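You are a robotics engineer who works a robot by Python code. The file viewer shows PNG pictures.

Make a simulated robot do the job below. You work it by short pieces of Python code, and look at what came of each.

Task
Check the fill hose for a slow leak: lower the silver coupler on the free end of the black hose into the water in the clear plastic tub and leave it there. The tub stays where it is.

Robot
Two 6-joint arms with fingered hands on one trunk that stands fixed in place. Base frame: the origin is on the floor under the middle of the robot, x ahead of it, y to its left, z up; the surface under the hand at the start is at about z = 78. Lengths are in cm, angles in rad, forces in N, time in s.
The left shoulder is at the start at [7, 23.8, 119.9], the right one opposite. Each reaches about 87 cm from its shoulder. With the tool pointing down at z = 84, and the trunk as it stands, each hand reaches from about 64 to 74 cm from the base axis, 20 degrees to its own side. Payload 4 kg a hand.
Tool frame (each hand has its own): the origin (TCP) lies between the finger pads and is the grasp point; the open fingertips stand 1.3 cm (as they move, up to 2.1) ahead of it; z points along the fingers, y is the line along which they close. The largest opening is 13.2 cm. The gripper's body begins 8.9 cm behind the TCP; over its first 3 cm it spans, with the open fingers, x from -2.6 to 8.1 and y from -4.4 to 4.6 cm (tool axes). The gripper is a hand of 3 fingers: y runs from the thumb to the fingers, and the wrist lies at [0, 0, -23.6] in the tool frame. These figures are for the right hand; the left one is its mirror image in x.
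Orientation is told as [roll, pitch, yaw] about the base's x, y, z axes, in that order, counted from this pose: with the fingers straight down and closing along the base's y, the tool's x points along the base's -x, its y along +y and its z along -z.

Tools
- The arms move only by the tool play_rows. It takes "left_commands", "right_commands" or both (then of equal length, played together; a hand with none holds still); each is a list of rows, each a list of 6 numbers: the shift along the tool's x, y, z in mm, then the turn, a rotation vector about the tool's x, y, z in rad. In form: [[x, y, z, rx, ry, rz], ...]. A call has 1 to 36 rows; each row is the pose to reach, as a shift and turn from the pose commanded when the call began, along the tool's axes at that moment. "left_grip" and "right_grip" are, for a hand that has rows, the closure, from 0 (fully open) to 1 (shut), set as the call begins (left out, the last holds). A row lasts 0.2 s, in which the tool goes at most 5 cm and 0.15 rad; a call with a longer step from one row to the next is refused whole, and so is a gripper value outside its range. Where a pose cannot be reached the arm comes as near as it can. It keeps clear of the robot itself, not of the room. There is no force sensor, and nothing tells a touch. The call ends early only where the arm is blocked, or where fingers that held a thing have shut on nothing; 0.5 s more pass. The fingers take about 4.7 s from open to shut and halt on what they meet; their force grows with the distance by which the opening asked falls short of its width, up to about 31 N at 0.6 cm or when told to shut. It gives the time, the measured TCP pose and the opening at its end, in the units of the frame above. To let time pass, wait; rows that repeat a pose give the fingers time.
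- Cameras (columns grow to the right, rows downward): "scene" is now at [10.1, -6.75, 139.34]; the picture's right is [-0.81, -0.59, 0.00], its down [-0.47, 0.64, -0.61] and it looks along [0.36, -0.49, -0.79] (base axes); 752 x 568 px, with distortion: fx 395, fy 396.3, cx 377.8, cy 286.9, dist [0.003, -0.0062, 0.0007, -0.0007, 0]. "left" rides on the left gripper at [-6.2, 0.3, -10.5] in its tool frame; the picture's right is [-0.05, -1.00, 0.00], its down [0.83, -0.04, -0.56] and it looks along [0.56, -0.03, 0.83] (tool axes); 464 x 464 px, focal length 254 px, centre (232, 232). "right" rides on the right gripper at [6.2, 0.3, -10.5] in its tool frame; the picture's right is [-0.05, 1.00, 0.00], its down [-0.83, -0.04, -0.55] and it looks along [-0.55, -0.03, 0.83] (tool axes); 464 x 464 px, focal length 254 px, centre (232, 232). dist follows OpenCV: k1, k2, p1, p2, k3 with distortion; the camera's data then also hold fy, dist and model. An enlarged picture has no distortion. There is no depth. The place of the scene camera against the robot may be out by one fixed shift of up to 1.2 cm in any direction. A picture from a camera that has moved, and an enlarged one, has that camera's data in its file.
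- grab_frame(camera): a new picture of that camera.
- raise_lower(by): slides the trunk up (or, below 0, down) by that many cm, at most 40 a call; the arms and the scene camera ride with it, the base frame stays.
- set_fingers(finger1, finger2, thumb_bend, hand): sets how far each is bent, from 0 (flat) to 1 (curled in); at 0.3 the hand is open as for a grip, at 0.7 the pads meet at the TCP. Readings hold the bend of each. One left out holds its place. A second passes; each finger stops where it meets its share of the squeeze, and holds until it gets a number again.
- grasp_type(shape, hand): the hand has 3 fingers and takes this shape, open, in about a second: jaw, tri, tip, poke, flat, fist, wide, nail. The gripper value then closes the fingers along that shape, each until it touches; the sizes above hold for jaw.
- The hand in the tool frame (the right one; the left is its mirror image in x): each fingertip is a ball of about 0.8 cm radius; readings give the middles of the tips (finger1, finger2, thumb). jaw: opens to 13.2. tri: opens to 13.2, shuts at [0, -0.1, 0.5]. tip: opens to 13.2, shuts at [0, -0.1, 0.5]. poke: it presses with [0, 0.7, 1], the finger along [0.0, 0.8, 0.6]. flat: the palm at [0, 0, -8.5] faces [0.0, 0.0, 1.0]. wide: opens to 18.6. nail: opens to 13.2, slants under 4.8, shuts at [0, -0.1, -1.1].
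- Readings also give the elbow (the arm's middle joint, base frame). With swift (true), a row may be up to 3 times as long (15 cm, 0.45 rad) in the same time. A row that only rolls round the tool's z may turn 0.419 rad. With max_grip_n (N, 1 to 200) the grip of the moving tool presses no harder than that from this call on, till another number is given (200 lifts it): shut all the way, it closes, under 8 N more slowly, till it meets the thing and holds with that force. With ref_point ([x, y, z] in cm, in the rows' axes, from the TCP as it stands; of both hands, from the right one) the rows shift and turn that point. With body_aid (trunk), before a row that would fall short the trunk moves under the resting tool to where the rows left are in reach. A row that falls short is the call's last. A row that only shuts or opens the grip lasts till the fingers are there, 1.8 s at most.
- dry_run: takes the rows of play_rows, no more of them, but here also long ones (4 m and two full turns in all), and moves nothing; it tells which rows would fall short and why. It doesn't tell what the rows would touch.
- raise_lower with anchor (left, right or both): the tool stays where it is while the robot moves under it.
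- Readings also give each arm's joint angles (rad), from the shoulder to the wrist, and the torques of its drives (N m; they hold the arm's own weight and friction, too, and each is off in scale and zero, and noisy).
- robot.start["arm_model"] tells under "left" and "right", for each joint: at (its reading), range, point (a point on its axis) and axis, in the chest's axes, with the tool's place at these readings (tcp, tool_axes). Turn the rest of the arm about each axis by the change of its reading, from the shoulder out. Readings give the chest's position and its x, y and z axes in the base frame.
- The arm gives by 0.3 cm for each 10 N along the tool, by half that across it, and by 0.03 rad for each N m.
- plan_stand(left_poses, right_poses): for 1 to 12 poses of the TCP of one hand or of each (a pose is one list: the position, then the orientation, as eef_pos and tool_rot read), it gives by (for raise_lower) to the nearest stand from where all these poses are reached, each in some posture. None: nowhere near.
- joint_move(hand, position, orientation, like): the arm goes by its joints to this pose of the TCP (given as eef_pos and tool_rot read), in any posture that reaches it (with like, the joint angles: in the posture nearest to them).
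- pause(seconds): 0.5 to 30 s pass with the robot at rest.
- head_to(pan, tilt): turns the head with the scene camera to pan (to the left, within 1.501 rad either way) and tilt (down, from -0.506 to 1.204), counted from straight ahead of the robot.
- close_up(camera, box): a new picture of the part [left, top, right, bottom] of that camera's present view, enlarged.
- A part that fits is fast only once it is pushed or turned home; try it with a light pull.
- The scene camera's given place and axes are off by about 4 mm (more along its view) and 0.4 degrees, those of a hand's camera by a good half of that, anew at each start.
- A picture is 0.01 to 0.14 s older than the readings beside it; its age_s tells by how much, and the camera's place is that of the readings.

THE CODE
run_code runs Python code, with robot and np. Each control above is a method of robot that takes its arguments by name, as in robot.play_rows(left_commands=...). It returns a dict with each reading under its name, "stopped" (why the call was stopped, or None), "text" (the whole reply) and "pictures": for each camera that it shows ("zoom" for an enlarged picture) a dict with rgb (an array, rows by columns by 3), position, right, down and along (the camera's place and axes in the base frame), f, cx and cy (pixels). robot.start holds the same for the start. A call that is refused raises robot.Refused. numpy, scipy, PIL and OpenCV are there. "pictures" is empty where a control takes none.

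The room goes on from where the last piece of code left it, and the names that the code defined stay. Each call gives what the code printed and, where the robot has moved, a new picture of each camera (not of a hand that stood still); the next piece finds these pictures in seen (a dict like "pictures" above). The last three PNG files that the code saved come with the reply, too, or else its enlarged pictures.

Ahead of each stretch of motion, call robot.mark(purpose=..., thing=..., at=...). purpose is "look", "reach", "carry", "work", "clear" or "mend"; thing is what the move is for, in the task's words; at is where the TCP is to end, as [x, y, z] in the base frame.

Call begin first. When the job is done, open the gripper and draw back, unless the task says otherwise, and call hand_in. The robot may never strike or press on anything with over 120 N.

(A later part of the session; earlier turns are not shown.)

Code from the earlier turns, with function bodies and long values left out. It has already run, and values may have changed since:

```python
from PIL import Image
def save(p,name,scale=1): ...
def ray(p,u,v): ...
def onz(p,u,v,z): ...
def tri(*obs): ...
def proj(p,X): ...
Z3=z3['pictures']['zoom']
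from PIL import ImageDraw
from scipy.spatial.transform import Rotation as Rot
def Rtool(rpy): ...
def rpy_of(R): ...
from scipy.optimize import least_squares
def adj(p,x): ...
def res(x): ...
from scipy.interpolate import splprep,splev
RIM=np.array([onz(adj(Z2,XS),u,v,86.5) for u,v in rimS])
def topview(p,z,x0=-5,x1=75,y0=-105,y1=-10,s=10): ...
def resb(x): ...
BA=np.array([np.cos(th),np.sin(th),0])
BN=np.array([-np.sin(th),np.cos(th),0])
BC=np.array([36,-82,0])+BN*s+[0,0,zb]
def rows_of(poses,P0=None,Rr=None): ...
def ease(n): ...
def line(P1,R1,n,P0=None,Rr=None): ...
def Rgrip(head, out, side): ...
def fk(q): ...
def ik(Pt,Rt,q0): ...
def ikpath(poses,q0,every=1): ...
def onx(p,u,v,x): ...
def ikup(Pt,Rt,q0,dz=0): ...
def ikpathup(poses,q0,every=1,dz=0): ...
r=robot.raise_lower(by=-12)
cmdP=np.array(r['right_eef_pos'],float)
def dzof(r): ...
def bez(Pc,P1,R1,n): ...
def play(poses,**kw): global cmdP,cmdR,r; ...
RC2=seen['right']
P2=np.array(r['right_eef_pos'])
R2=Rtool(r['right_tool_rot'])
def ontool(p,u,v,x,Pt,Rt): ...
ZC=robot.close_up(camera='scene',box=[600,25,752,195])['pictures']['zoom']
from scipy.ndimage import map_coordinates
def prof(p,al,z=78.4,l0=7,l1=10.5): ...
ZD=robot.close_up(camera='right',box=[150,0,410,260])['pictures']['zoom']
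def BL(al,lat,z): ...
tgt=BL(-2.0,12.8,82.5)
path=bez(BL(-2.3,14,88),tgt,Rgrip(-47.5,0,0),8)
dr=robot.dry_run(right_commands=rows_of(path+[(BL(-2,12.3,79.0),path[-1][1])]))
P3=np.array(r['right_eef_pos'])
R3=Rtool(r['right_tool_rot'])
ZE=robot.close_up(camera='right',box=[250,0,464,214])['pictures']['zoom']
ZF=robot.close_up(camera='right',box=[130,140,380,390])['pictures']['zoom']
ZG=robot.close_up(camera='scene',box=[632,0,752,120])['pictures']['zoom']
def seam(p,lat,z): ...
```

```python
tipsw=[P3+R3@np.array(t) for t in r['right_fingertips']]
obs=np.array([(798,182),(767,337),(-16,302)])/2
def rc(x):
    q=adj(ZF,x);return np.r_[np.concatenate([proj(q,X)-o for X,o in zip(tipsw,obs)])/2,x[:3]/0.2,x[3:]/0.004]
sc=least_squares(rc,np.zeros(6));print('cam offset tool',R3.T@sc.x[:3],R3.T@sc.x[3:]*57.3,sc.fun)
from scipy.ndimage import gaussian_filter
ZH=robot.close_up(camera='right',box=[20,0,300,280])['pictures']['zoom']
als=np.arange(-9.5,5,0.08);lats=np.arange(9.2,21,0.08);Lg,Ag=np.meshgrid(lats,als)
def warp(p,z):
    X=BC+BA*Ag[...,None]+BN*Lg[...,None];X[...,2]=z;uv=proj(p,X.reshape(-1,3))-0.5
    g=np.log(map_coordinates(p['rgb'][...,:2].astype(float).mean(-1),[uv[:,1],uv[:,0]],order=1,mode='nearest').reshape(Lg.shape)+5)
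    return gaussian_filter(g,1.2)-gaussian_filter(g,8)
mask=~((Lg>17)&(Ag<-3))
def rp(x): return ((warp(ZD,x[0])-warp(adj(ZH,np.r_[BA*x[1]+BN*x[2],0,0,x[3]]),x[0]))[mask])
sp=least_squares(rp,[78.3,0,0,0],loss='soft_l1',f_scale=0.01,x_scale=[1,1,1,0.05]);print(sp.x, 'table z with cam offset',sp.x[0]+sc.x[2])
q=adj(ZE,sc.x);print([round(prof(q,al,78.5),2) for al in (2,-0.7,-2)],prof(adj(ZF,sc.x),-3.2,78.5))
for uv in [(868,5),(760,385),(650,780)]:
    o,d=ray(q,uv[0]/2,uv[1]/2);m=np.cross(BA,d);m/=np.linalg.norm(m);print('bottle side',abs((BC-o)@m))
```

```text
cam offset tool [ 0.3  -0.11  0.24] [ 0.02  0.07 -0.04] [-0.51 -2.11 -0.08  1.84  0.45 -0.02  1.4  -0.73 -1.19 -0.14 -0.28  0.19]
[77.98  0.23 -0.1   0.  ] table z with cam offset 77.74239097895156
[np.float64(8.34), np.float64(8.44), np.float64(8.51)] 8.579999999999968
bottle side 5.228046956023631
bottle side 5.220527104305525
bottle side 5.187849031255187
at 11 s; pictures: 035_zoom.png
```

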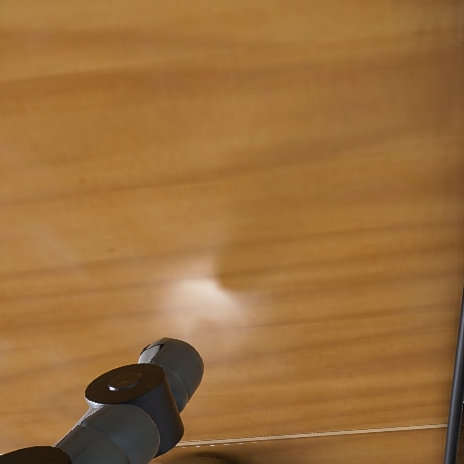

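```python
Rg=Rgrip(-47.5,0,0)
path=[(BL(-2,12.62,81.5),Rg),(BL(-2,12.5,80.4),Rg),(BL(-2,12.48,79.7),Rg),(BL(-2,12.5,79.4),Rg)]
play(path)
save(robot.close_up(camera='right',box=[250,120,430,300])['pictures']['zoom'],'a.png',2)
save(robot.close_up(camera='scene',box=[632,15,752,110])['pictures']['zoom'],'b.png')
```

```text
stopped None cmd [ 43.7  -71.48  79.4 ] [0.0, 0.0, 2.313]
time_s 11.9
right_eef_pos [43.66, -71.4, 79.5]
right_tool_rot [0.0, 0.0, 2.315]
right_width 8.7
right_bend [0.43, 0.43, 0.45]
right_fingertips [[1.29, 5.21, 0.68], [-1.24, 5.26, 0.6], [0.05, -5.39, 0.51]]
right_joint angles [-0.934, 2.079, 0.0, 0.881, -0.616, 1.117, -1.408]
right_joint torques [10.22, 11.28, -1.1, -4.21, 0.12, -0.05, -0.02]
chest position [0.18, -0.04, 107.91]
at 12 s; pictures: scene, right, a.png, b.png
```

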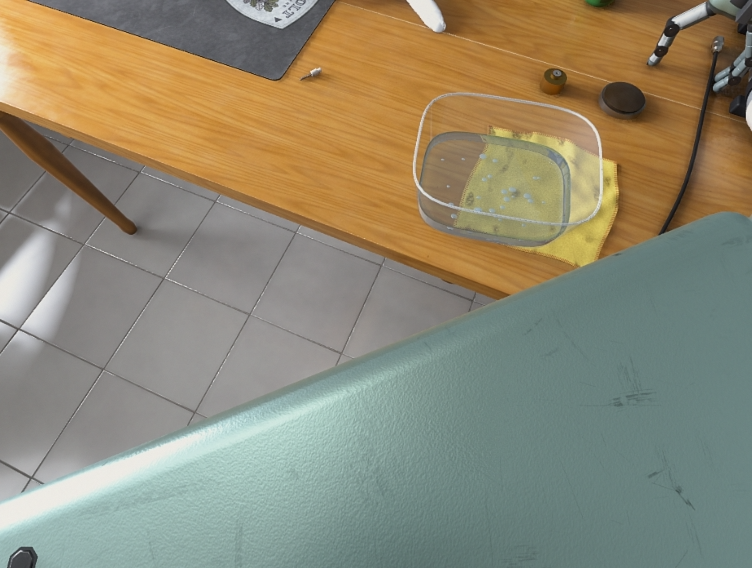

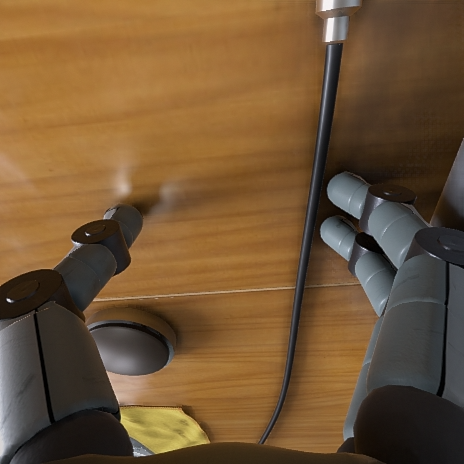

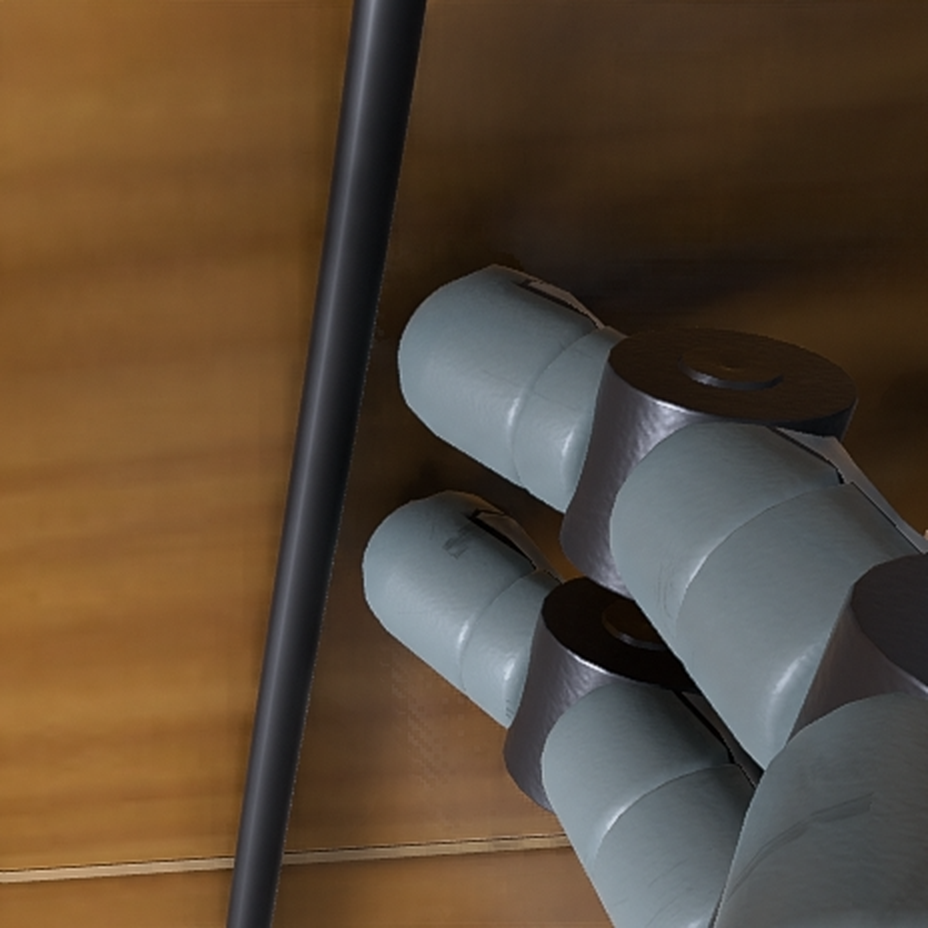

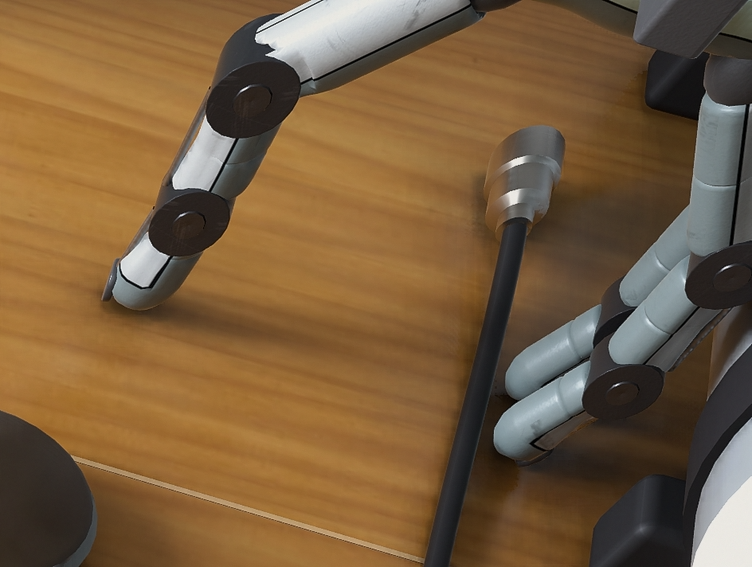

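```python
ZS=robot.close_up(camera='scene',box=[632,15,752,110])['pictures']['zoom']
ZI=robot.close_up(camera='right',box=[250,120,430,300])['pictures']['zoom']
RC4=seen['right'];P4=np.array(r['right_eef_pos']);R4=Rtool(r['right_tool_rot'])
tw=[P4+R4@np.array(t) for t in r['right_fingertips']]
ob=[(532,377),(523,435),(142,281)]
def rs(x):
    q=adj(ZS,x);return np.r_[np.concatenate([proj(q,X)-o for X,o in zip(tw,ob)])/2,x[:3]/0.8,x[3:]/0.006]
ss=least_squares(rs,np.zeros(6));XS2=ss.x;print(XS2[:3],XS2[3:]*57.3,ss.fun[:6])
def AL(X): return np.array([(X-BC)@BA,(X-BC)@BN,X[2]])
qs=adj(ZS,XS2);qh=adj(RC4,sc.x);qi=adj(ZI,sc.x)
for z in (77.6,77.8,78,78.2):print(z,AL(onz(qs,400,554,z)),AL(onz(qi,100,433,z)))
print('hose at coupler',AL(tri((qs,514,228),(qh,334,43))[0]))
```

```text
[-0.37 -1.02  0.67] [-0.26 -0.09 -0.2 ] [-0.18 -0.31 -0.03  0.31  0.31 -0.03]
77.6 [-7.52  9.19 77.6 ] [-8.61  9.18 77.6 ]
77.8 [-7.79  9.31 77.8 ] [-8.4   9.23 77.8 ]
78 [-8.06  9.42 78.  ] [-8.19  9.27 78.  ]
78.2 [-8.34  9.54 78.2 ] [-7.97  9.32 78.2 ]
hose at coupler [ 4.55  8.39 79.01]
at 12 s; pictures: 040_zoom.png, 041_zoom.png
```

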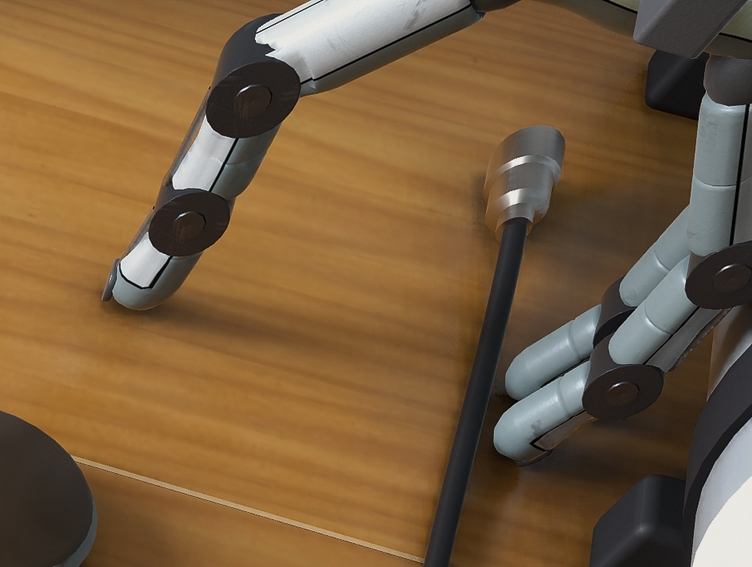

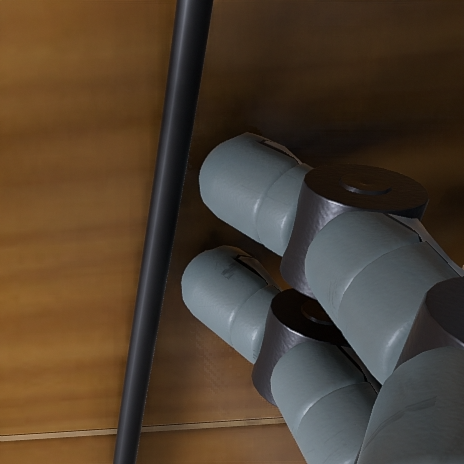

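```python
path=[(BL(-2,12.5,z),Rg) for z in [79.43]*11+[79.4,79.37,79.34,79.32,79.3,79.3]]
play(path,right_grip=1.0,max_grip_n=15)
save(robot.close_up(camera='right',box=[130,100,330,300])['pictures']['zoom'],'a.png',2)
save(robot.close_up(camera='scene',box=[632,15,752,110])['pictures']['zoom'],'b.png')
```

```text
stopped None cmd [ 43.7  -71.48  79.3 ] [0.0, 0.0, 2.313]
time_s 18.8
right_eef_pos [43.51, -71.53, 79.49]
right_tool_rot [0.0, 0.0, 2.316]
right_width 0.0
right_bend [0.71, 0.71, 0.7]
right_fingertips [[1.14, 0.63, 0.53], [-1.21, 0.35, 0.64], [-0.02, -0.53, 0.4]]
right_joint angles [-0.942, 2.082, 0.0, 0.869, -0.604, 1.124, -1.419]
right_joint torques [10.38, 9.65, -1.33, -3.19, 0.05, -0.2, 0.06]
chest position [0.15, 0.0, 107.91]
at 19 s; pictures: scene, right, a.png, b.png
```

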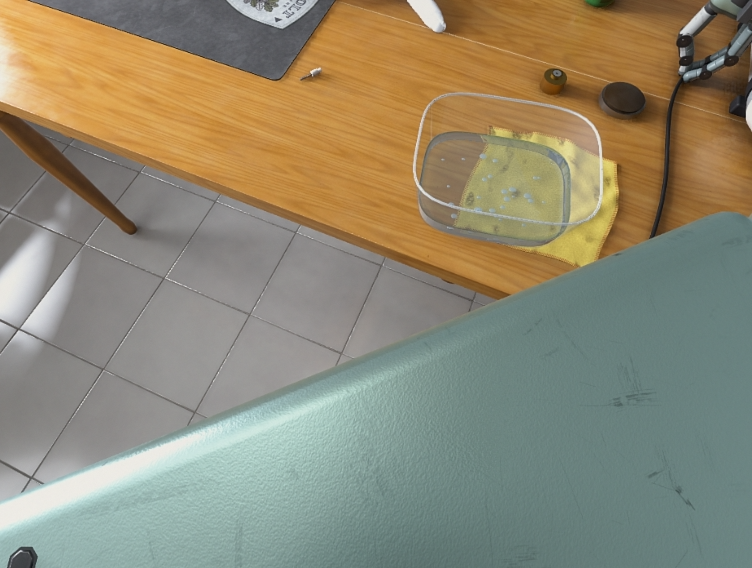

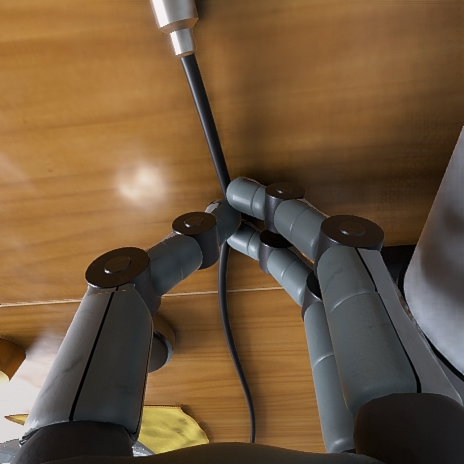

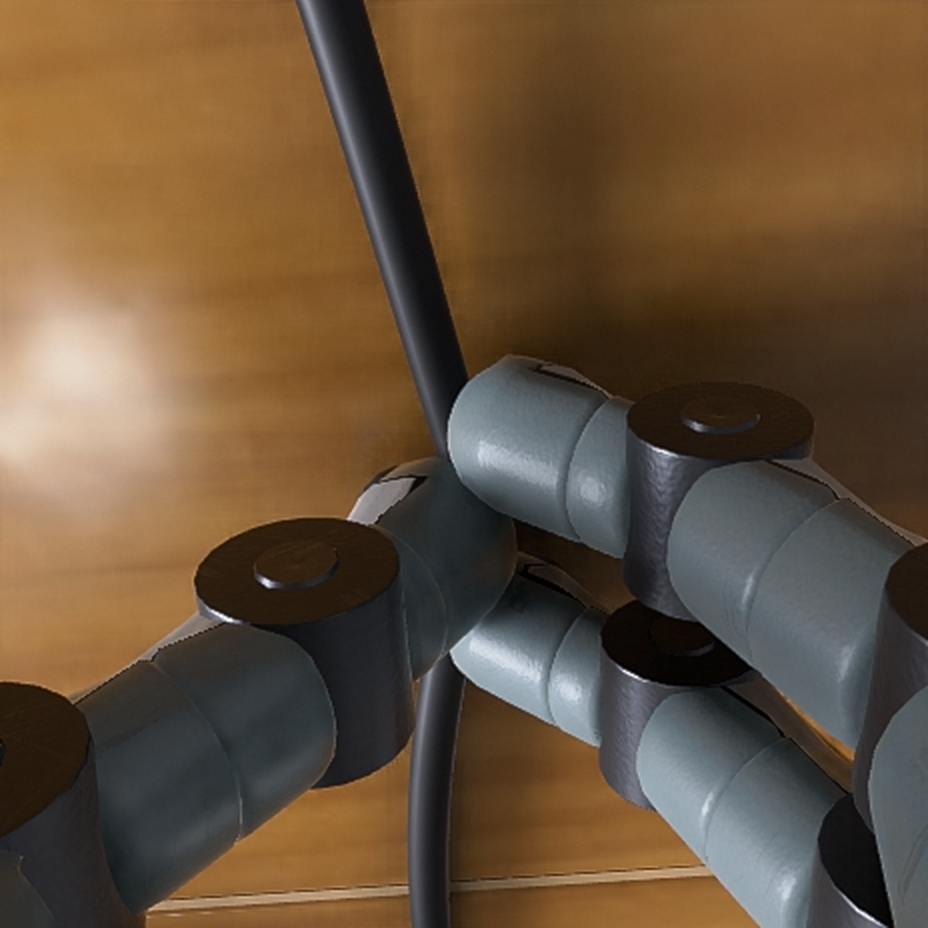

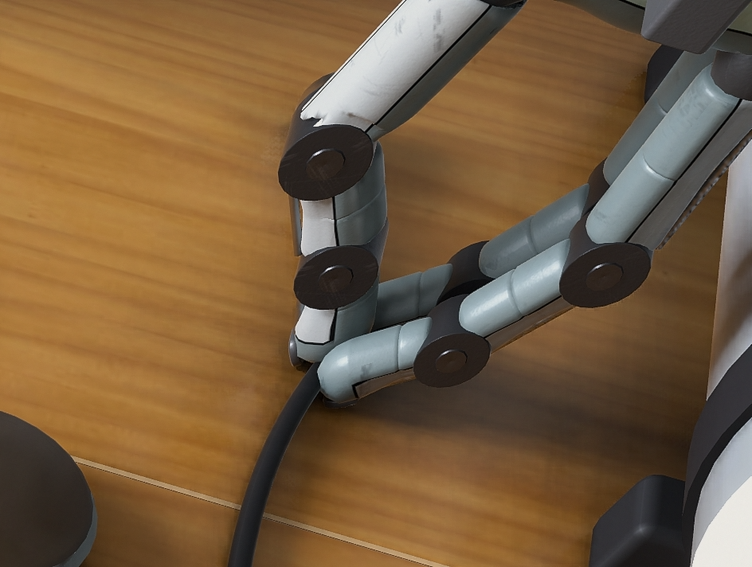

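```python
robot.mark(purpose="carry",thing="silver coupler on the black hose",at=[32,-37,86])
path=[(BL(al,lat,z),Rg) for al,lat,z in [(-2,12.5,79.8),(-2,12.5,80.6),(-2.1,12.6,81.6),(-2.2,12.8,82.8),(-2.4,13.1,84),(-2.6,13.4,85)]]
play(path)
save(robot.close_up(camera='right',box=[130,100,330,300])['pictures']['zoom'],'a.png',2)
save(robot.close_up(camera='scene',box=[600,0,752,140])['pictures']['zoom'],'b.png')
```

```text
stopped None cmd [ 43.91 -70.42  85.  ] [0.0, 0.0, 2.313]
time_s 20.5
right_eef_pos [43.67, -70.38, 85.03]
right_tool_rot [0.0, 0.0, 2.315]
right_width 0.0
right_bend [0.71, 0.71, 0.7]
right_fingertips [[1.14, 0.63, 0.53], [-1.21, 0.35, 0.64], [0.06, -0.5, 0.36]]
right_joint angles [-0.712, 2.058, 0.0, 0.956, -0.789, 1.234, -1.314]
right_joint torques [10.72, 13.2, -1.31, -3.72, -0.06, 0.01, 0.04]
chest position [0.14, -0.05, 107.82]
at 20 s; pictures: scene, right, a.png, b.png
```

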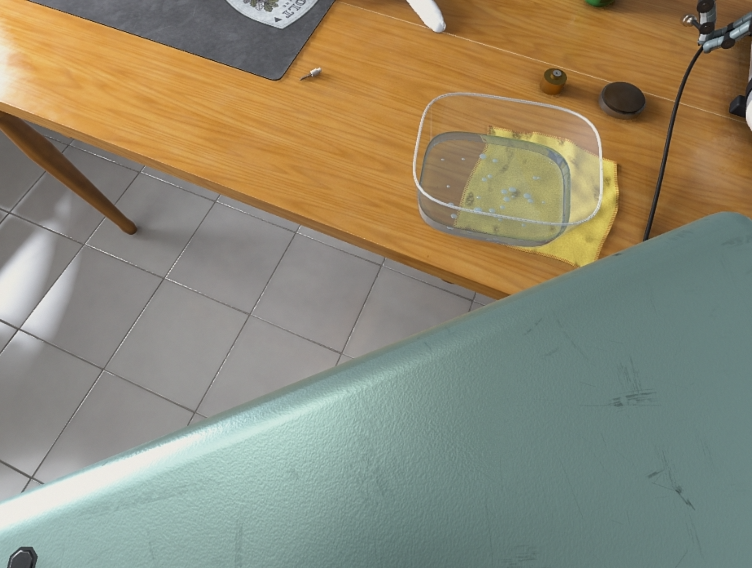

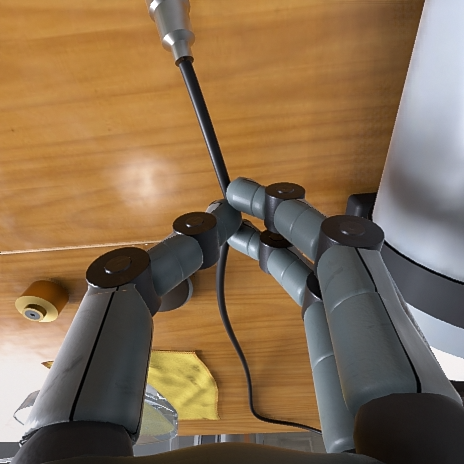

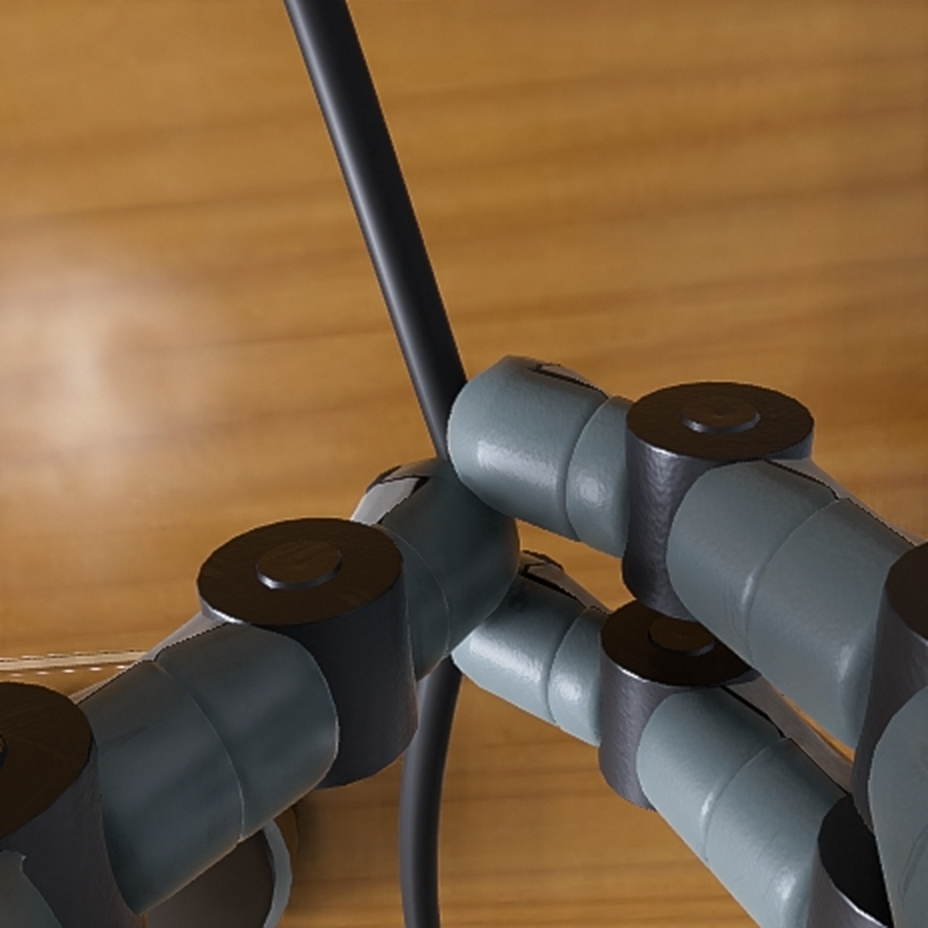

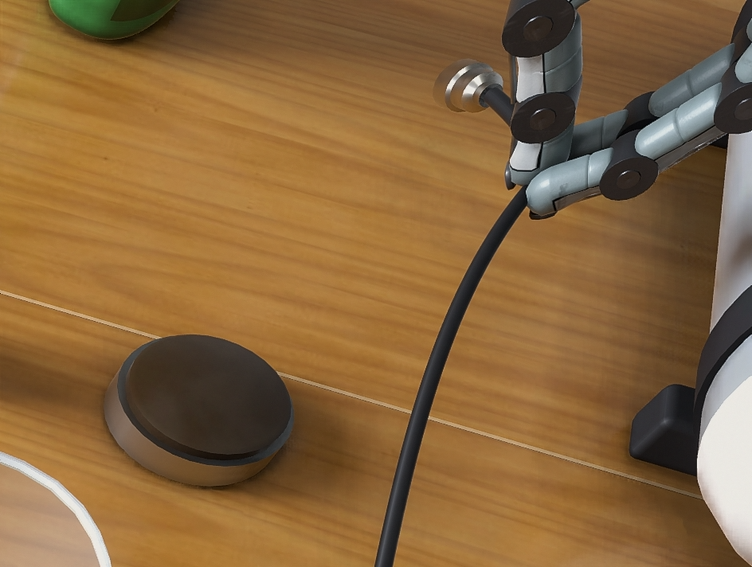

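```python
RC5=seen['right'];P5=np.array(r['right_eef_pos']);R5=Rtool(r['right_tool_rot'])
ZS5=robot.close_up(camera='scene',box=[600,0,752,140])['pictures']['zoom']
CAMT=np.r_[R3.T@sc.x[:3],R3.T@sc.x[3:]]
def hcam(p,Rt): return adj(p,np.r_[Rt@CAMT[:3],Rt@CAMT[3:]])
qs=adj(ZS5,XS2);qh=hcam(RC5,R5)
for a,b in [((492,97),(184,60)),((472,87),(176,35)),((462,84),(170,8))]:
    X,e=tri((qs,*a),(qh,*b));print(X,e,R5.T@(X-P5))
ZS6=robot.close_up(camera='scene',box=[470,30,752,260])['pictures']['zoom'];save(ZS6,'a.png')
ZJ=robot.close_up(camera='right',box=[140,240,350,450])['pictures']['zoom'];save(ZJ,'b.png',2)
```

```text
[ 49.38 -74.18  82.76] [0.00721769659457153, 0.007217696594558599] [ 6.66 -1.63  2.27]
[ 50.35 -74.55  82.32] [0.21471518343180776, 0.21471518343181475] [ 7.59 -2.09  2.71]
[ 51.11 -75.09  81.81] [0.22188535498846676, 0.22188535498848028] [ 8.51 -2.28  3.22]
at 20 s; pictures: a.png, b.png
```

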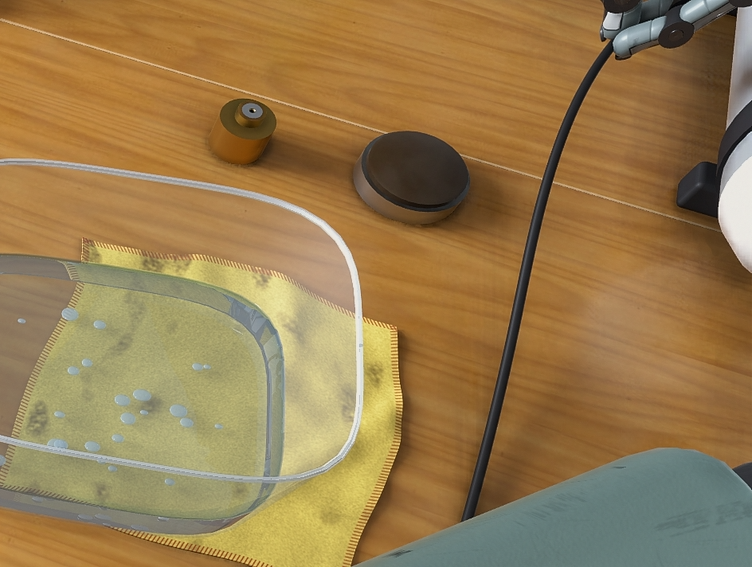

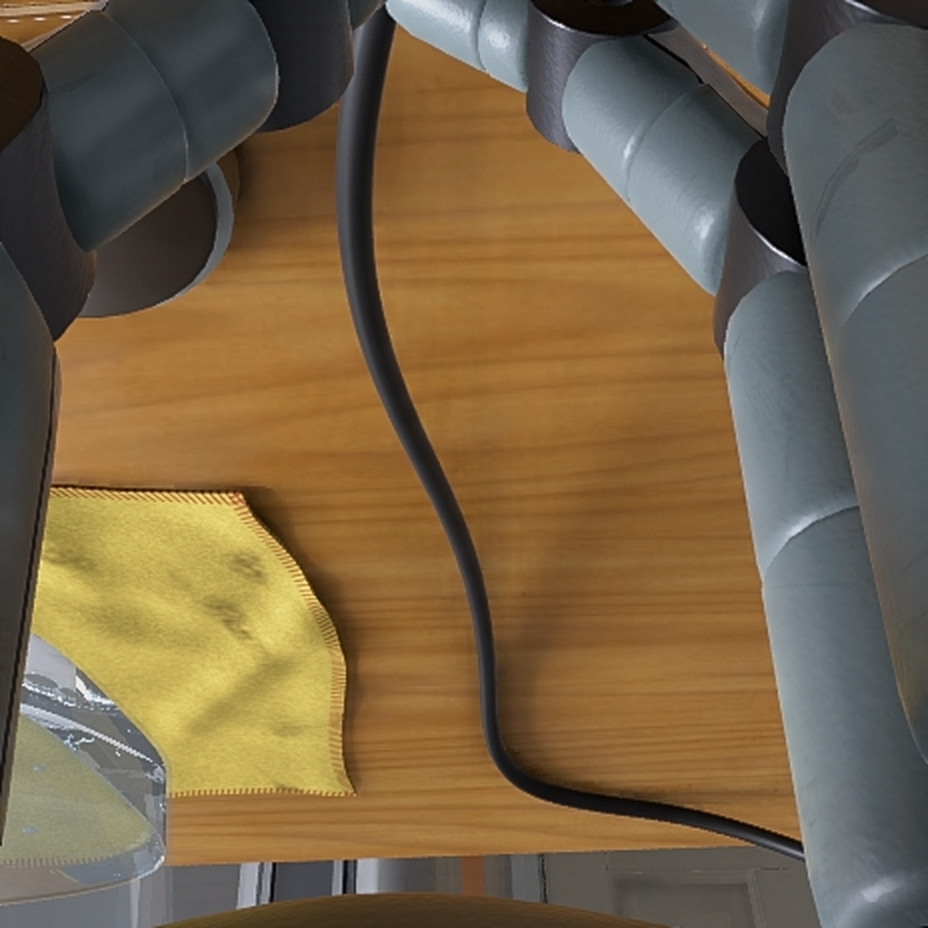

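```python
pts=np.array([[9.3,-55.1,83.7],[7.5,-53.2,83.5],[6.2,-50.3,82.3],[6.6,-46.3,80.2],[9,-43,78.7],[13,-41.8,78.3],[16.8,-43.7,78.3],[20.5,-50,78.3],[24,-54.8,78.3],[31,-63.8,78.3],[36.4,-69.8,78.4],[40.7,-74.6,78.6],[45.2,-79.1,78.8],[48,-82,78.85]])
tck,_=splprep(pts.T,s=0);D=np.array(splev(np.linspace(0,1,2000),tck)).T;sl_=np.r_[0,np.cumsum(np.linalg.norm(np.diff(D,axis=0),axis=1))]
N=36;LL=sl_[-1];ds=LL/N;X0=np.array([np.interp(np.linspace(0,LL,N+1),sl_,D[:,k]) for k in range(3)]).T
print('length',LL)
E0=np.diff(X0,axis=0);IG=int(round((LL-10.6)/ds))
TC=np.array([34.95,-30.54]);ta=np.radians(57.35);TU=np.array([np.cos(ta),np.sin(ta)]);TV=np.array([-np.sin(ta),np.cos(ta)])
def tubsd(xy):
    l=np.stack([(xy-TC)@TU,(xy-TC)@TV],-1);q=np.abs(l)-[11.25-5,8.95-5];m=np.maximum(q,0);n=np.linalg.norm(m,axis=-1)
    sd=n+np.minimum(q.max(-1),0)-5
    g=np.where(n[:,None]>0,m/(n[:,None]+1e-9),(q==q.max(-1,keepdims=True))*1.)*np.sign(l)
    return sd,g[:,:1]*TU+g[:,1:]*TV
def skew(v):
    M=np.zeros(v.shape[:-1]+(3,3));M[...,0,1]=-v[...,2];M[...,0,2]=v[...,1];M[...,1,0]=v[...,2];M[...,1,2]=-v[...,0];M[...,2,0]=-v[...,1];M[...,2,1]=v[...,0];return M
class Rod:
    def __init__(s,EI=33,w=0.004,W=0.35,mu=0.6):
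        s.Q=Rot.identity(N);s.k=EI/ds;s.m=np.full(N+1,w*ds);s.m[-2]+=W*0.85;s.m[-1]+=W*0.15;s.mu=mu;s.rad=np.full(N+1,0.3);s.rad[-2:]=0.8
    def X(s): return X0[0]+np.r_[[[0,0,0]],np.cumsum(s.Q.apply(E0),0)]
    def step(s,G=None,T=None,it=25):
        Xp=s.X();K=s.k*(2*np.eye(N)-np.eye(N,k=1)-np.eye(N,k=-1));K[-1,-1]=s.k;K=np.kron(K,np.eye(3))
        for _ in range(it):
            E=s.Q.apply(E0);X=s.X();Qp=Rot.concatenate([Rot.identity(),s.Q[:-1]]);th=(s.Q*Qp.inv()).as_rotvec()
            tq=-s.k*th;tq[:-1]+=s.k*th[1:]
            J=(-skew(E))[None]*np.tril(np.ones((N+1,N)),-1)[...,None,None];J=J.transpose(0,2,1,3).reshape(N+1,3,3*N)
            F=np.zeros((N+1,3));F[:,2]=-s.m;C=np.tile(np.eye(3)*0.003,(N+1,1,1));C[-2:]+=np.eye(3)*0.04
            sd,g=tubsd(X[:,:2]);pen=np.where(sd<0,78.5,78)+s.rad-X[:,2];on=(pen>0)&(X[:,0]-X[:,1]>46)
            fn=np.where(on,pen*1.0,0);F[:,2]+=fn;C[:,2,2]+=on*1.0
            d=(X-Xp)[:,:2];c=s.mu*np.minimum(fn,0.3)/(np.linalg.norm(d,axis=1)+0.02);F[:,:2]-=c[:,None]*d;C[:,0,0]+=c;C[:,1,1]+=c
            for i in range(N+1):
                if X[i,2]<86:
                    sw=sd[i]+(86.5-X[i,2])*0.15;n=np.r_[g[i],0]
                    if i>=N-1 and sw>-0.8 and sw<1: F[i]-=n*(sw+0.8);C[i]+=np.outer(n,n)
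                    elif i<N-13 and -2<sw<0.3: F[i]+=n*(0.3-sw);C[i]+=np.outer(n,n)
            H=K.copy();s.cross=None;ex=np.zeros(3*N)
            for i in np.where((sd[:-1]>0)&(sd[1:]<=0))[0]:
                a=sd[i]/(sd[i]-sd[i+1]);Y=X[i]+a*E[i];s.cross=(Y,(N-i-a)*ds)
                if Y[2]<86.8:
                    n=np.cross(E[i],[-g[i,1],g[i,0],0]);n/=np.linalg.norm(n)*np.sign(n[2]);Jn=n@((1-a)*J[i]+a*J[i+1]);ex+=Jn*3*(86.8-Y[2])*n[2];H+=3*np.outer(Jn,Jn)
            if G is not None: s.Fg=10*(G-X[IG]);F[IG]+=s.Fg;C[IG]+=10*np.eye(3)
            if T is not None:
                e=E[IG]/np.linalg.norm(E[IG]);s.Tg=200*np.cross(e,T);tq[IG]+=s.Tg;H[3*IG:3*IG+3,3*IG:3*IG+3]+=200*(np.eye(3)-np.outer(e,e))
            Jf=J.reshape(-1,3*N);H+=Jf.T@(C@J).reshape(-1,3*N)+0.5*np.eye(3*N)
            dq=np.linalg.solve(H,tq.ravel()+ex+Jf.T@F.ravel());mx=np.abs(Jf@dq).max()
            s.Q=Rot.from_rotvec(dq.reshape(N,3)*min(1,0.4/mx))*s.Q
        return s.X()
def drawrods(Xs,name):
    im=Image.new('RGB',(1500,700),'white');d=ImageDraw.Draw(im)
    f=lambda p:((-10-p[1])*10,(60-p[0])*10);h=lambda p:(780+(-15-p[1])*10,(115-p[2])*10)
    d.line([f(p) for p in np.r_[RIM,RIM[:1]]],fill='blue');d.line([f([36,-10]),f([-7,-53])],fill='brown')
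    for c,rr in(((42.4,-58),3.4),((49.5,-49.5),1.8)):u,v=f(c);d.ellipse([u-rr*10,v-rr*10,u+rr*10,v+rr*10],outline='black')
    for z in(78,81.3,86.5):d.line([h([0,-18.5,z]),h([0,-42.6,z])],fill='blue')
    for X,c in zip(Xs,['gray','orange','green','purple','red','black','cyan']):d.line([f(p) for p in X],fill=c,width=3);d.line([h(p) for p in X],fill=c,width=3)
    im.save(name)
import time;t0=time.time()
rod=Rod();way=[X0[IG],[43.5,-71.5,78.5],[43.7,-70.4,84],[43,-62,93],[40,-49,95],[36.5,-37,94],[36.5,-36.5,86.5]];Xs=[]
for a,b in zip(way[:-1],way[1:]):
    a=np.array(a,float);b=np.array(b,float);n=int(np.linalg.norm(b-a)/1.2)+1
    for t in np.arange(1,n+1)/n:X=rod.step(a+(b-a)*t,it=14)
    e=X[IG+1]-X[IG-1];print(b,'head',round(np.degrees(np.arctan2(e[1],e[0]))),'pitch',round(np.degrees(np.arcsin(e[2]/np.linalg.norm(e)))),'tip',X[-1],rod.Fg,rod.cross);Xs.append(X)
for _ in range(8):X=rod.step()
print('released',X[-3:],rod.cross,time.time()-t0);Xs.append(X);drawrods(Xs[1:],'a.png')
```

```text
length 73.29933344389649
[ 43.5 -71.5  78.5] head -58 pitch 1 tip [ 47.91 -80.68  78.64] [0.09 0.26 0.08] None
[ 43.7 -70.4  84. ] head -45 pitch -19 tip [ 49.74 -76.67  78.74] [0.04 0.02 0.48] None
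[ 43. -62.  93.] head -29 pitch -24 tip [ 50.01 -65.71  86.62] [-0.11  0.07  0.52] None
[ 40. -49.  95.] head -25 pitch -33 tip [ 46.47 -51.91  87.68] [-0.2   0.06  0.47] None
[ 36.5 -37.   94. ] head -12 pitch -33 tip [ 43.51 -38.32  86.72] [-0.23 -0.01  0.47] (array([ 23.37, -34.71,  95.07]), np.float64(24.11799674241913))
[ 36.5 -36.5  86.5] head 29 pitch -44 tip [ 42.05 -32.68  78.87] [-0.12  0.03  0.03] (array([ 28.23, -39.6 ,  91.95]), np.float64(20.698269474387526))
released [[ 43.31 -31.68  81.  ]
 [ 43.91 -30.03  79.97]
 [ 44.56 -28.38  78.97]] (array([ 35.74, -42.8 ,  86.74]), np.float64(18.999728461839403)) 0.4542078971862793
at 20 s; pictures: a.png
```

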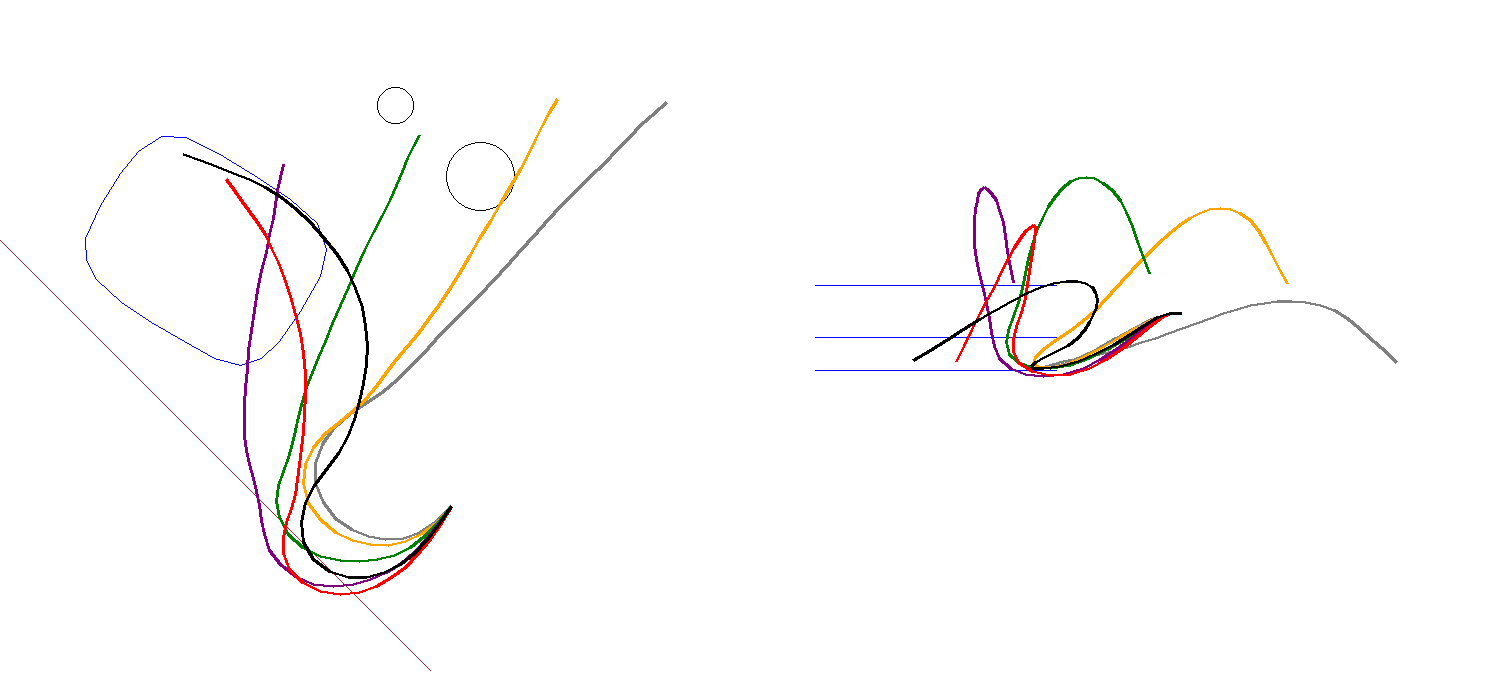

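```python
from scipy.interpolate import PchipInterpolator
keys=np.array([[0,*cmdP,-47.5,0,0],[0.22,44,-65,92,-30,-4,0],[0.48,42,-54.5,96.5,-2,-9,0],[0.75,37.5,-44,97,24,-13,0],[1,33,-37,96,48,-16,-1]])
pc=PchipInterpolator(keys[:,0],keys[:,1:])
carry=[(v[:3],Rgrip(*v[3:])) for v in pc(ease(28))]
down=line([33,-37,86],Rgrip(55,-16,-4),8,*carry[-1])
ikpathup(carry+down,r['right_joint angles'],3,dzof(r))
print(robot.dry_run(right_commands=rows_of(carry+down))['text'])
for EI,w,W in((33,0.004,0.35),(40,0.008,0.35),(20,0.006,0.2)):
    rod=Rod(EI,w,W);Xs=[]
    for a,b in zip(way[:2],way[1:3]):
        for t in np.arange(1,7)/6:rod.step(np.array(a)+(np.array(b)-a)*t)
    for i,(p,Rm) in enumerate(carry+down):
        X=rod.step(p+Rm@[0,0,1.],Rm@[0.995,0,0.1],it=20)
        if i%7==0 or i==35: print(i,rod.Fg,Rm.T@rod.Tg,X[-1],rod.cross);Xs.append(X)
    for _ in range(12):X=rod.step()
    print('released',X[-3:],rod.cross);Xs.append(X)
    if EI==33:drawrods(Xs[1:],'a.png')
```

```text
0 [ 43.94 -70.06  85.75] [-0.71  2.07  0.    0.95 -0.78  1.25 -1.34] 0.0 elbow [ 19.43 -51.93 117.51]
3 [ 43.99 -68.34  88.58] [-0.62  2.08  0.    1.   -0.82  1.32 -1.38] 0.0 elbow [ 18.71 -51.73 118.89]
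6 [ 44.   -65.51  91.6 ] [-0.52  2.11 -0.    1.08 -0.86  1.4  -1.45] 0.0 elbow [ 17.91 -51.31 120.61]
9 [ 43.56 -61.14  94.35] [-0.4   2.14  0.    1.23 -0.91  1.47 -1.52] 0.0 elbow [ 16.63 -50.81 122.57]
12 [ 42.26 -55.5   96.37] [-0.28  2.17 -0.    1.45 -0.95  1.51 -1.59] 0.0 elbow [ 14.95 -50.21 124.5 ]
15 [ 40.44 -50.07  96.81] [-0.19  2.21 -0.    1.67 -0.96  1.51 -1.64] 0.0 elbow [ 13.69 -49.49 126.1 ]
18 [ 38.08 -45.1   96.99] [-0.12  2.27 -0.    1.87 -0.95  1.48 -1.69] 0.0 elbow [ 12.63 -48.26 128.05]
21 [ 36.03 -41.39  96.87] [-0.09  2.37 -0.    2.03 -0.91  1.41 -1.77] 0.0 elbow [ 12.12 -46.25 130.37]
24 [ 34.28 -38.7   96.44] [-0.07  2.46 -0.    2.14 -0.87  1.33 -1.87] 0.0 elbow [ 11.83 -43.96 132.51]
27 [ 33. -37.  96.] [-0.06  2.54 -0.    2.22 -0.84  1.26 -1.94] 0.0 elbow [ 11.62 -41.93 134.07]
30 [ 33.   -37.    92.54] [-0.14  2.5  -0.    2.25 -0.92  1.19 -1.92] 0.0 elbow [ 13.63 -43.06 132.81]
33 [ 33.   -37.    88.03] [-0.27  2.46 -0.    2.27 -1.03  1.1  -1.9 ] 0.0 elbow [ 16.57 -43.91 131.15]
35 [ 33. -37.  86.] [-0.33  2.46 -0.    2.27 -1.07  1.05 -1.89] 0.0 elbow [ 18.02 -44.02 130.41]
every row is in reach
right fingertips at the last pose, as now bent (base frame): [[33.9, -36.5, 85.1], [32.4, -38.3, 85.8], [32.4, -36.8, 85.7]]
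0 [-0.03  0.05  0.51] [-0.04  1.6   0.4 ] [ 50.63 -76.96  81.57] None
7 [-0.1   0.07  0.5 ] [-0.    0.99  0.  ] [ 52.23 -68.65  87.72] None
14 [-0.26  0.09  0.41] [-0.08  0.82  0.76] [ 50.03 -51.22  91.12] None
21 [-0.26  0.01  0.37] [-0.15  0.98  1.52] [ 43.27 -36.88  90.76] (array([ 34.13, -42.86,  96.3 ]), np.float64(12.407800865610174))
28 [-0.24 -0.03  0.36] [-0.16  1.22  1.59] [ 38.48 -30.71  88.8 ] (array([ 30.43, -41.01,  94.95]), np.float64(14.774586450971352))
35 [-0.38 -0.12  0.1 ] [-0.18  3.27  1.81] [ 37.51 -30.03  79.58] (array([ 31.09, -41.43,  86.7 ]), np.float64(15.079027281923329))
released [[ 41.24 -29.93  80.99]
 [ 41.25 -28.17  79.97]
 [ 41.28 -26.39  78.98]] (array([ 37.31, -42.27,  86.73]), np.float64(18.593802547004387))
0 [-0.02  0.05  0.65] [-0.06  1.04  0.57] [ 50.7  -77.01  81.78] None
7 [-0.15  0.11  0.63] [-0.02  0.21  0.17] [ 52.33 -68.7   87.93] None
14 [-0.31  0.12  0.52] [-0.14 -0.03  1.39] [ 50.15 -51.2   91.32] None
21 [-0.3   0.03  0.47] [-0.22  0.37  2.2 ] [ 43.36 -36.8   90.94] (array([ 34.2 , -42.88,  96.22]), np.float64(12.35217255208888))
28 [-0.3  -0.01  0.45] [-0.23  0.75  2.29] [ 38.54 -30.6   88.97] (array([ 30.56, -41.09,  94.79]), np.float64(14.7618322536311))
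35 [-0.48 -0.15  0.07] [-0.25  3.58  2.52] [ 37.55 -29.93  79.72] (array([ 31.22, -41.51,  86.66]), np.float64(15.10323953632374))
released [[ 43.15 -28.54  80.8 ]
 [ 43.34 -26.74  79.86]
 [ 43.56 -24.93  78.96]] (array([ 37.09, -42.37,  86.68]), np.float64(20.72589042244337))
0 [0.02 0.01 0.42] [-0.03  0.61  0.34] [ 50.62 -76.94  81.55] None
7 [-0.09  0.08  0.4 ] [-0.02  0.03  0.24] [ 52.22 -68.64  87.71] None
14 [-0.16  0.07  0.35] [-0.09 -0.06  0.94] [ 50.01 -51.23  91.11] None
21 [-0.15  0.03  0.32] [-0.13  0.21  1.33] [ 43.26 -36.9   90.75] (array([ 34.24, -42.88,  96.17]), np.float64(12.3085473838427))
28 [-0.15  0.01  0.31] [-0.14  0.44  1.37] [ 38.47 -30.73  88.79] (array([ 30.67, -41.16,  94.66]), np.float64(14.74897877272585))
35 [-0.26 -0.09  0.04] [-0.14  2.23  1.43] [ 37.52 -30.06  79.58] (array([ 31.34, -41.59,  86.71]), np.float64(15.140698600974767))
released [[ 40.27 -30.46  81.44]
 [ 40.16 -28.79  80.28]
 [ 40.07 -27.11  79.14]] (array([ 38.51, -41.34,  86.71]), np.float64(16.553366972523893))
at 20 s; pictures: scene, a.png
```

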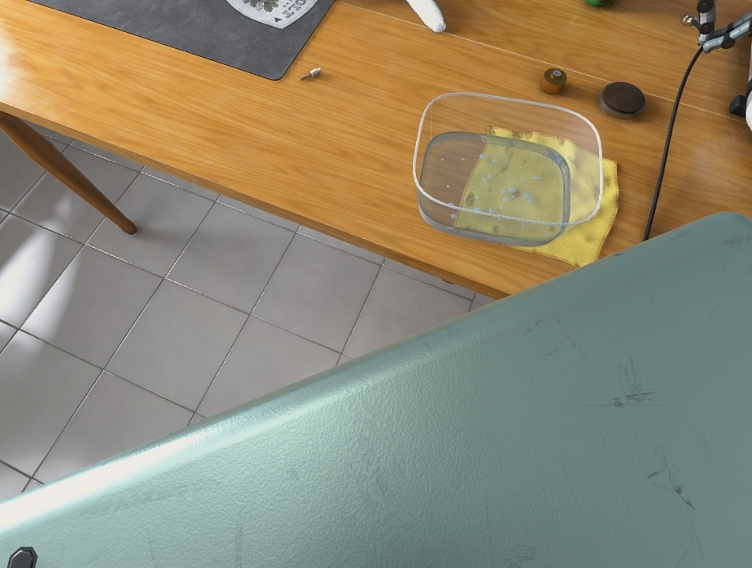

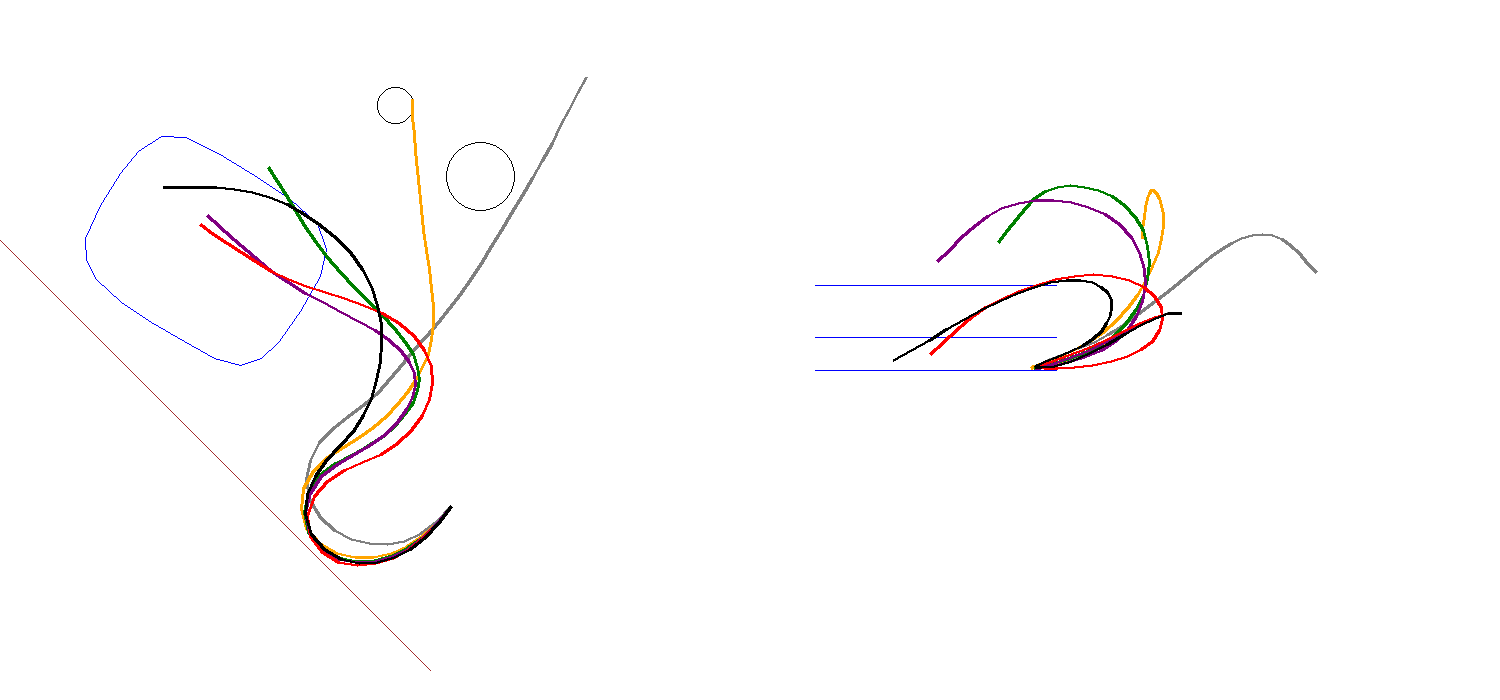

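```python
robot.mark(purpose="carry",thing="silver coupler on the black hose",at=[33,-37,86])
play(carry)
save(robot.close_up(camera='scene',box=[400,0,752,270])['pictures']['zoom'],'a.png')
```

```text
stopped None cmd [ 33. -37.  96.] [-0.018, -0.279, -2.299]
time_s 27.0
right_eef_pos [32.94, -36.92, 96.22]
right_tool_rot [-0.019, -0.274, -2.298]
right_width 0.0
right_bend [0.7, 0.72, 0.7]
right_fingertips [[1.14, 0.63, 0.53], [-1.2, 0.17, 0.6], [0.04, -0.18, 0.31]]
right_joint angles [-0.044, 2.529, 0.0, 2.225, -0.845, 1.269, -1.943]
right_joint torques [6.89, 7.07, -1.07, -3.48, -0.05, 0.34, -0.02]
chest position [0.17, -0.03, 107.79]
at 27 s; pictures: scene, right, a.png
```

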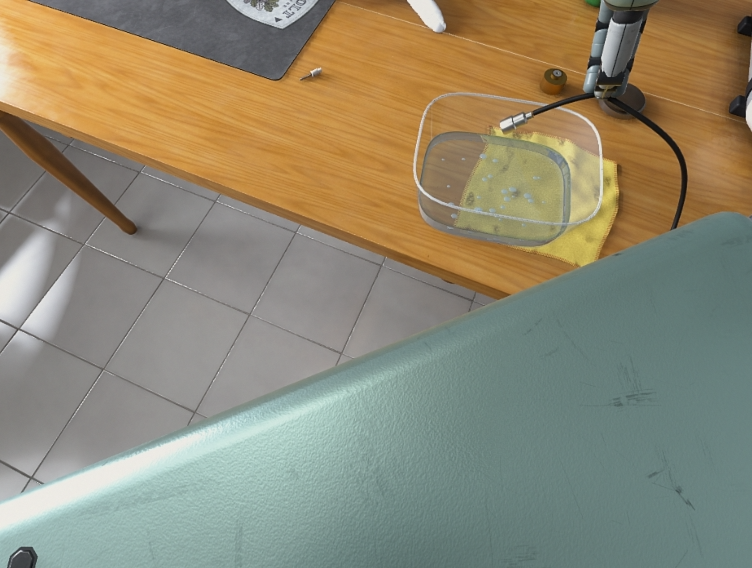

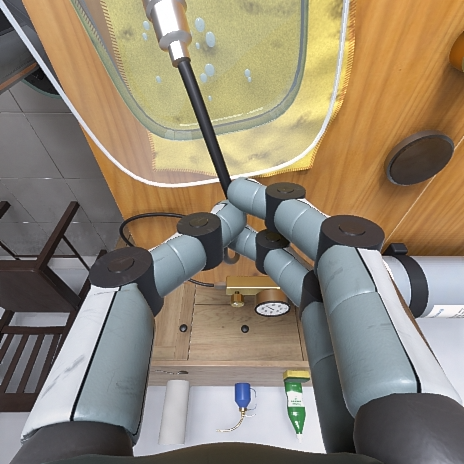

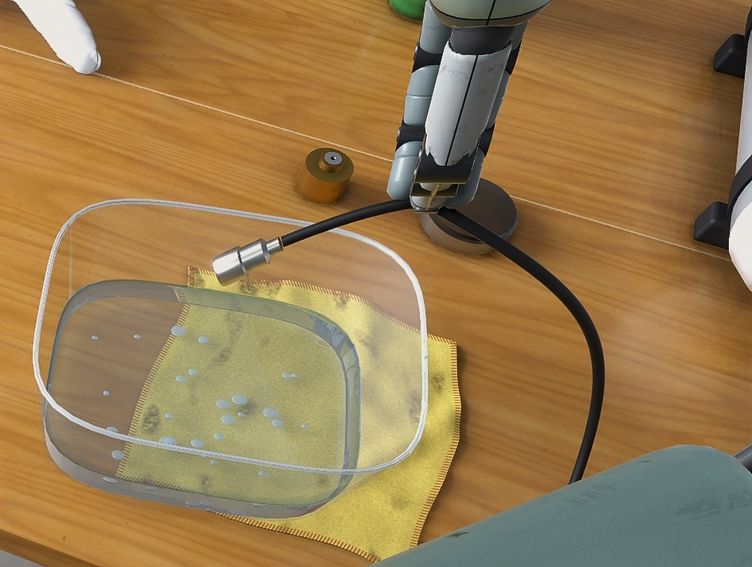

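```python
P6=np.array(r['right_eef_pos']);R6=Rtool(r['right_tool_rot'])
qs=adj(seen['scene'],XS2);qh=hcam(seen['right'],R6)
Xb,e=tri((qs,533.5,114.5),(qh,182,62));print(Xb,e,R6.T@(Xb-P6))
down=line([33.8,-36.3,85.8],Rgrip(55,-14,-4),9)
print('tip at end',down[-1][0]+down[-1][1]@[10,-2.7,4.1])
dr=robot.dry_run(right_commands=rows_of(down));print(dr['text'])
if 'fall short' not in dr['text'] and np.linalg.norm(Xb[:2]-TC)<4:
    robot.mark(purpose="carry",thing="silver coupler on the black hose",at=[33.8,-36.3,85.8])
    play(down)
    save(robot.close_up(camera='scene',box=[400,30,720,270])['pictures']['zoom'],'a.png')
```

```text
[ 35.16 -31.6   92.47] [0.22727595335576853, 0.22727595335576697] [ 6.26 -1.83  2.17]
tip at end [ 36.22 -27.36  79.61]
every row is in reach
right fingertips at the last pose, as now bent (base frame): [[34.7, -35.8, 85.0], [33.0, -37.5, 85.6], [33.4, -36.2, 85.6]]
stopped None cmd [ 33.8 -36.3  85.8] [-0.072, -0.244, -2.164]
time_s 29.4
right_eef_pos [33.64, -36.15, 85.74]
right_tool_rot [-0.069, -0.243, -2.164]
right_width 0.0
right_bend [0.73, 0.72, 0.7]
right_fingertips [[1.15, 0.04, 0.38], [-1.27, 0.13, 0.51], [0.01, -0.07, 0.27]]
right_joint angles [-0.33, 2.466, 0.0, 2.274, -1.052, 1.011, -1.899]
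right_joint torques [9.4, 7.8, -1.32, -1.81, -0.06, 0.14, 0.08]
chest position [0.19, -0.06, 107.79]
at 29 s; pictures: scene, right, a.png
```

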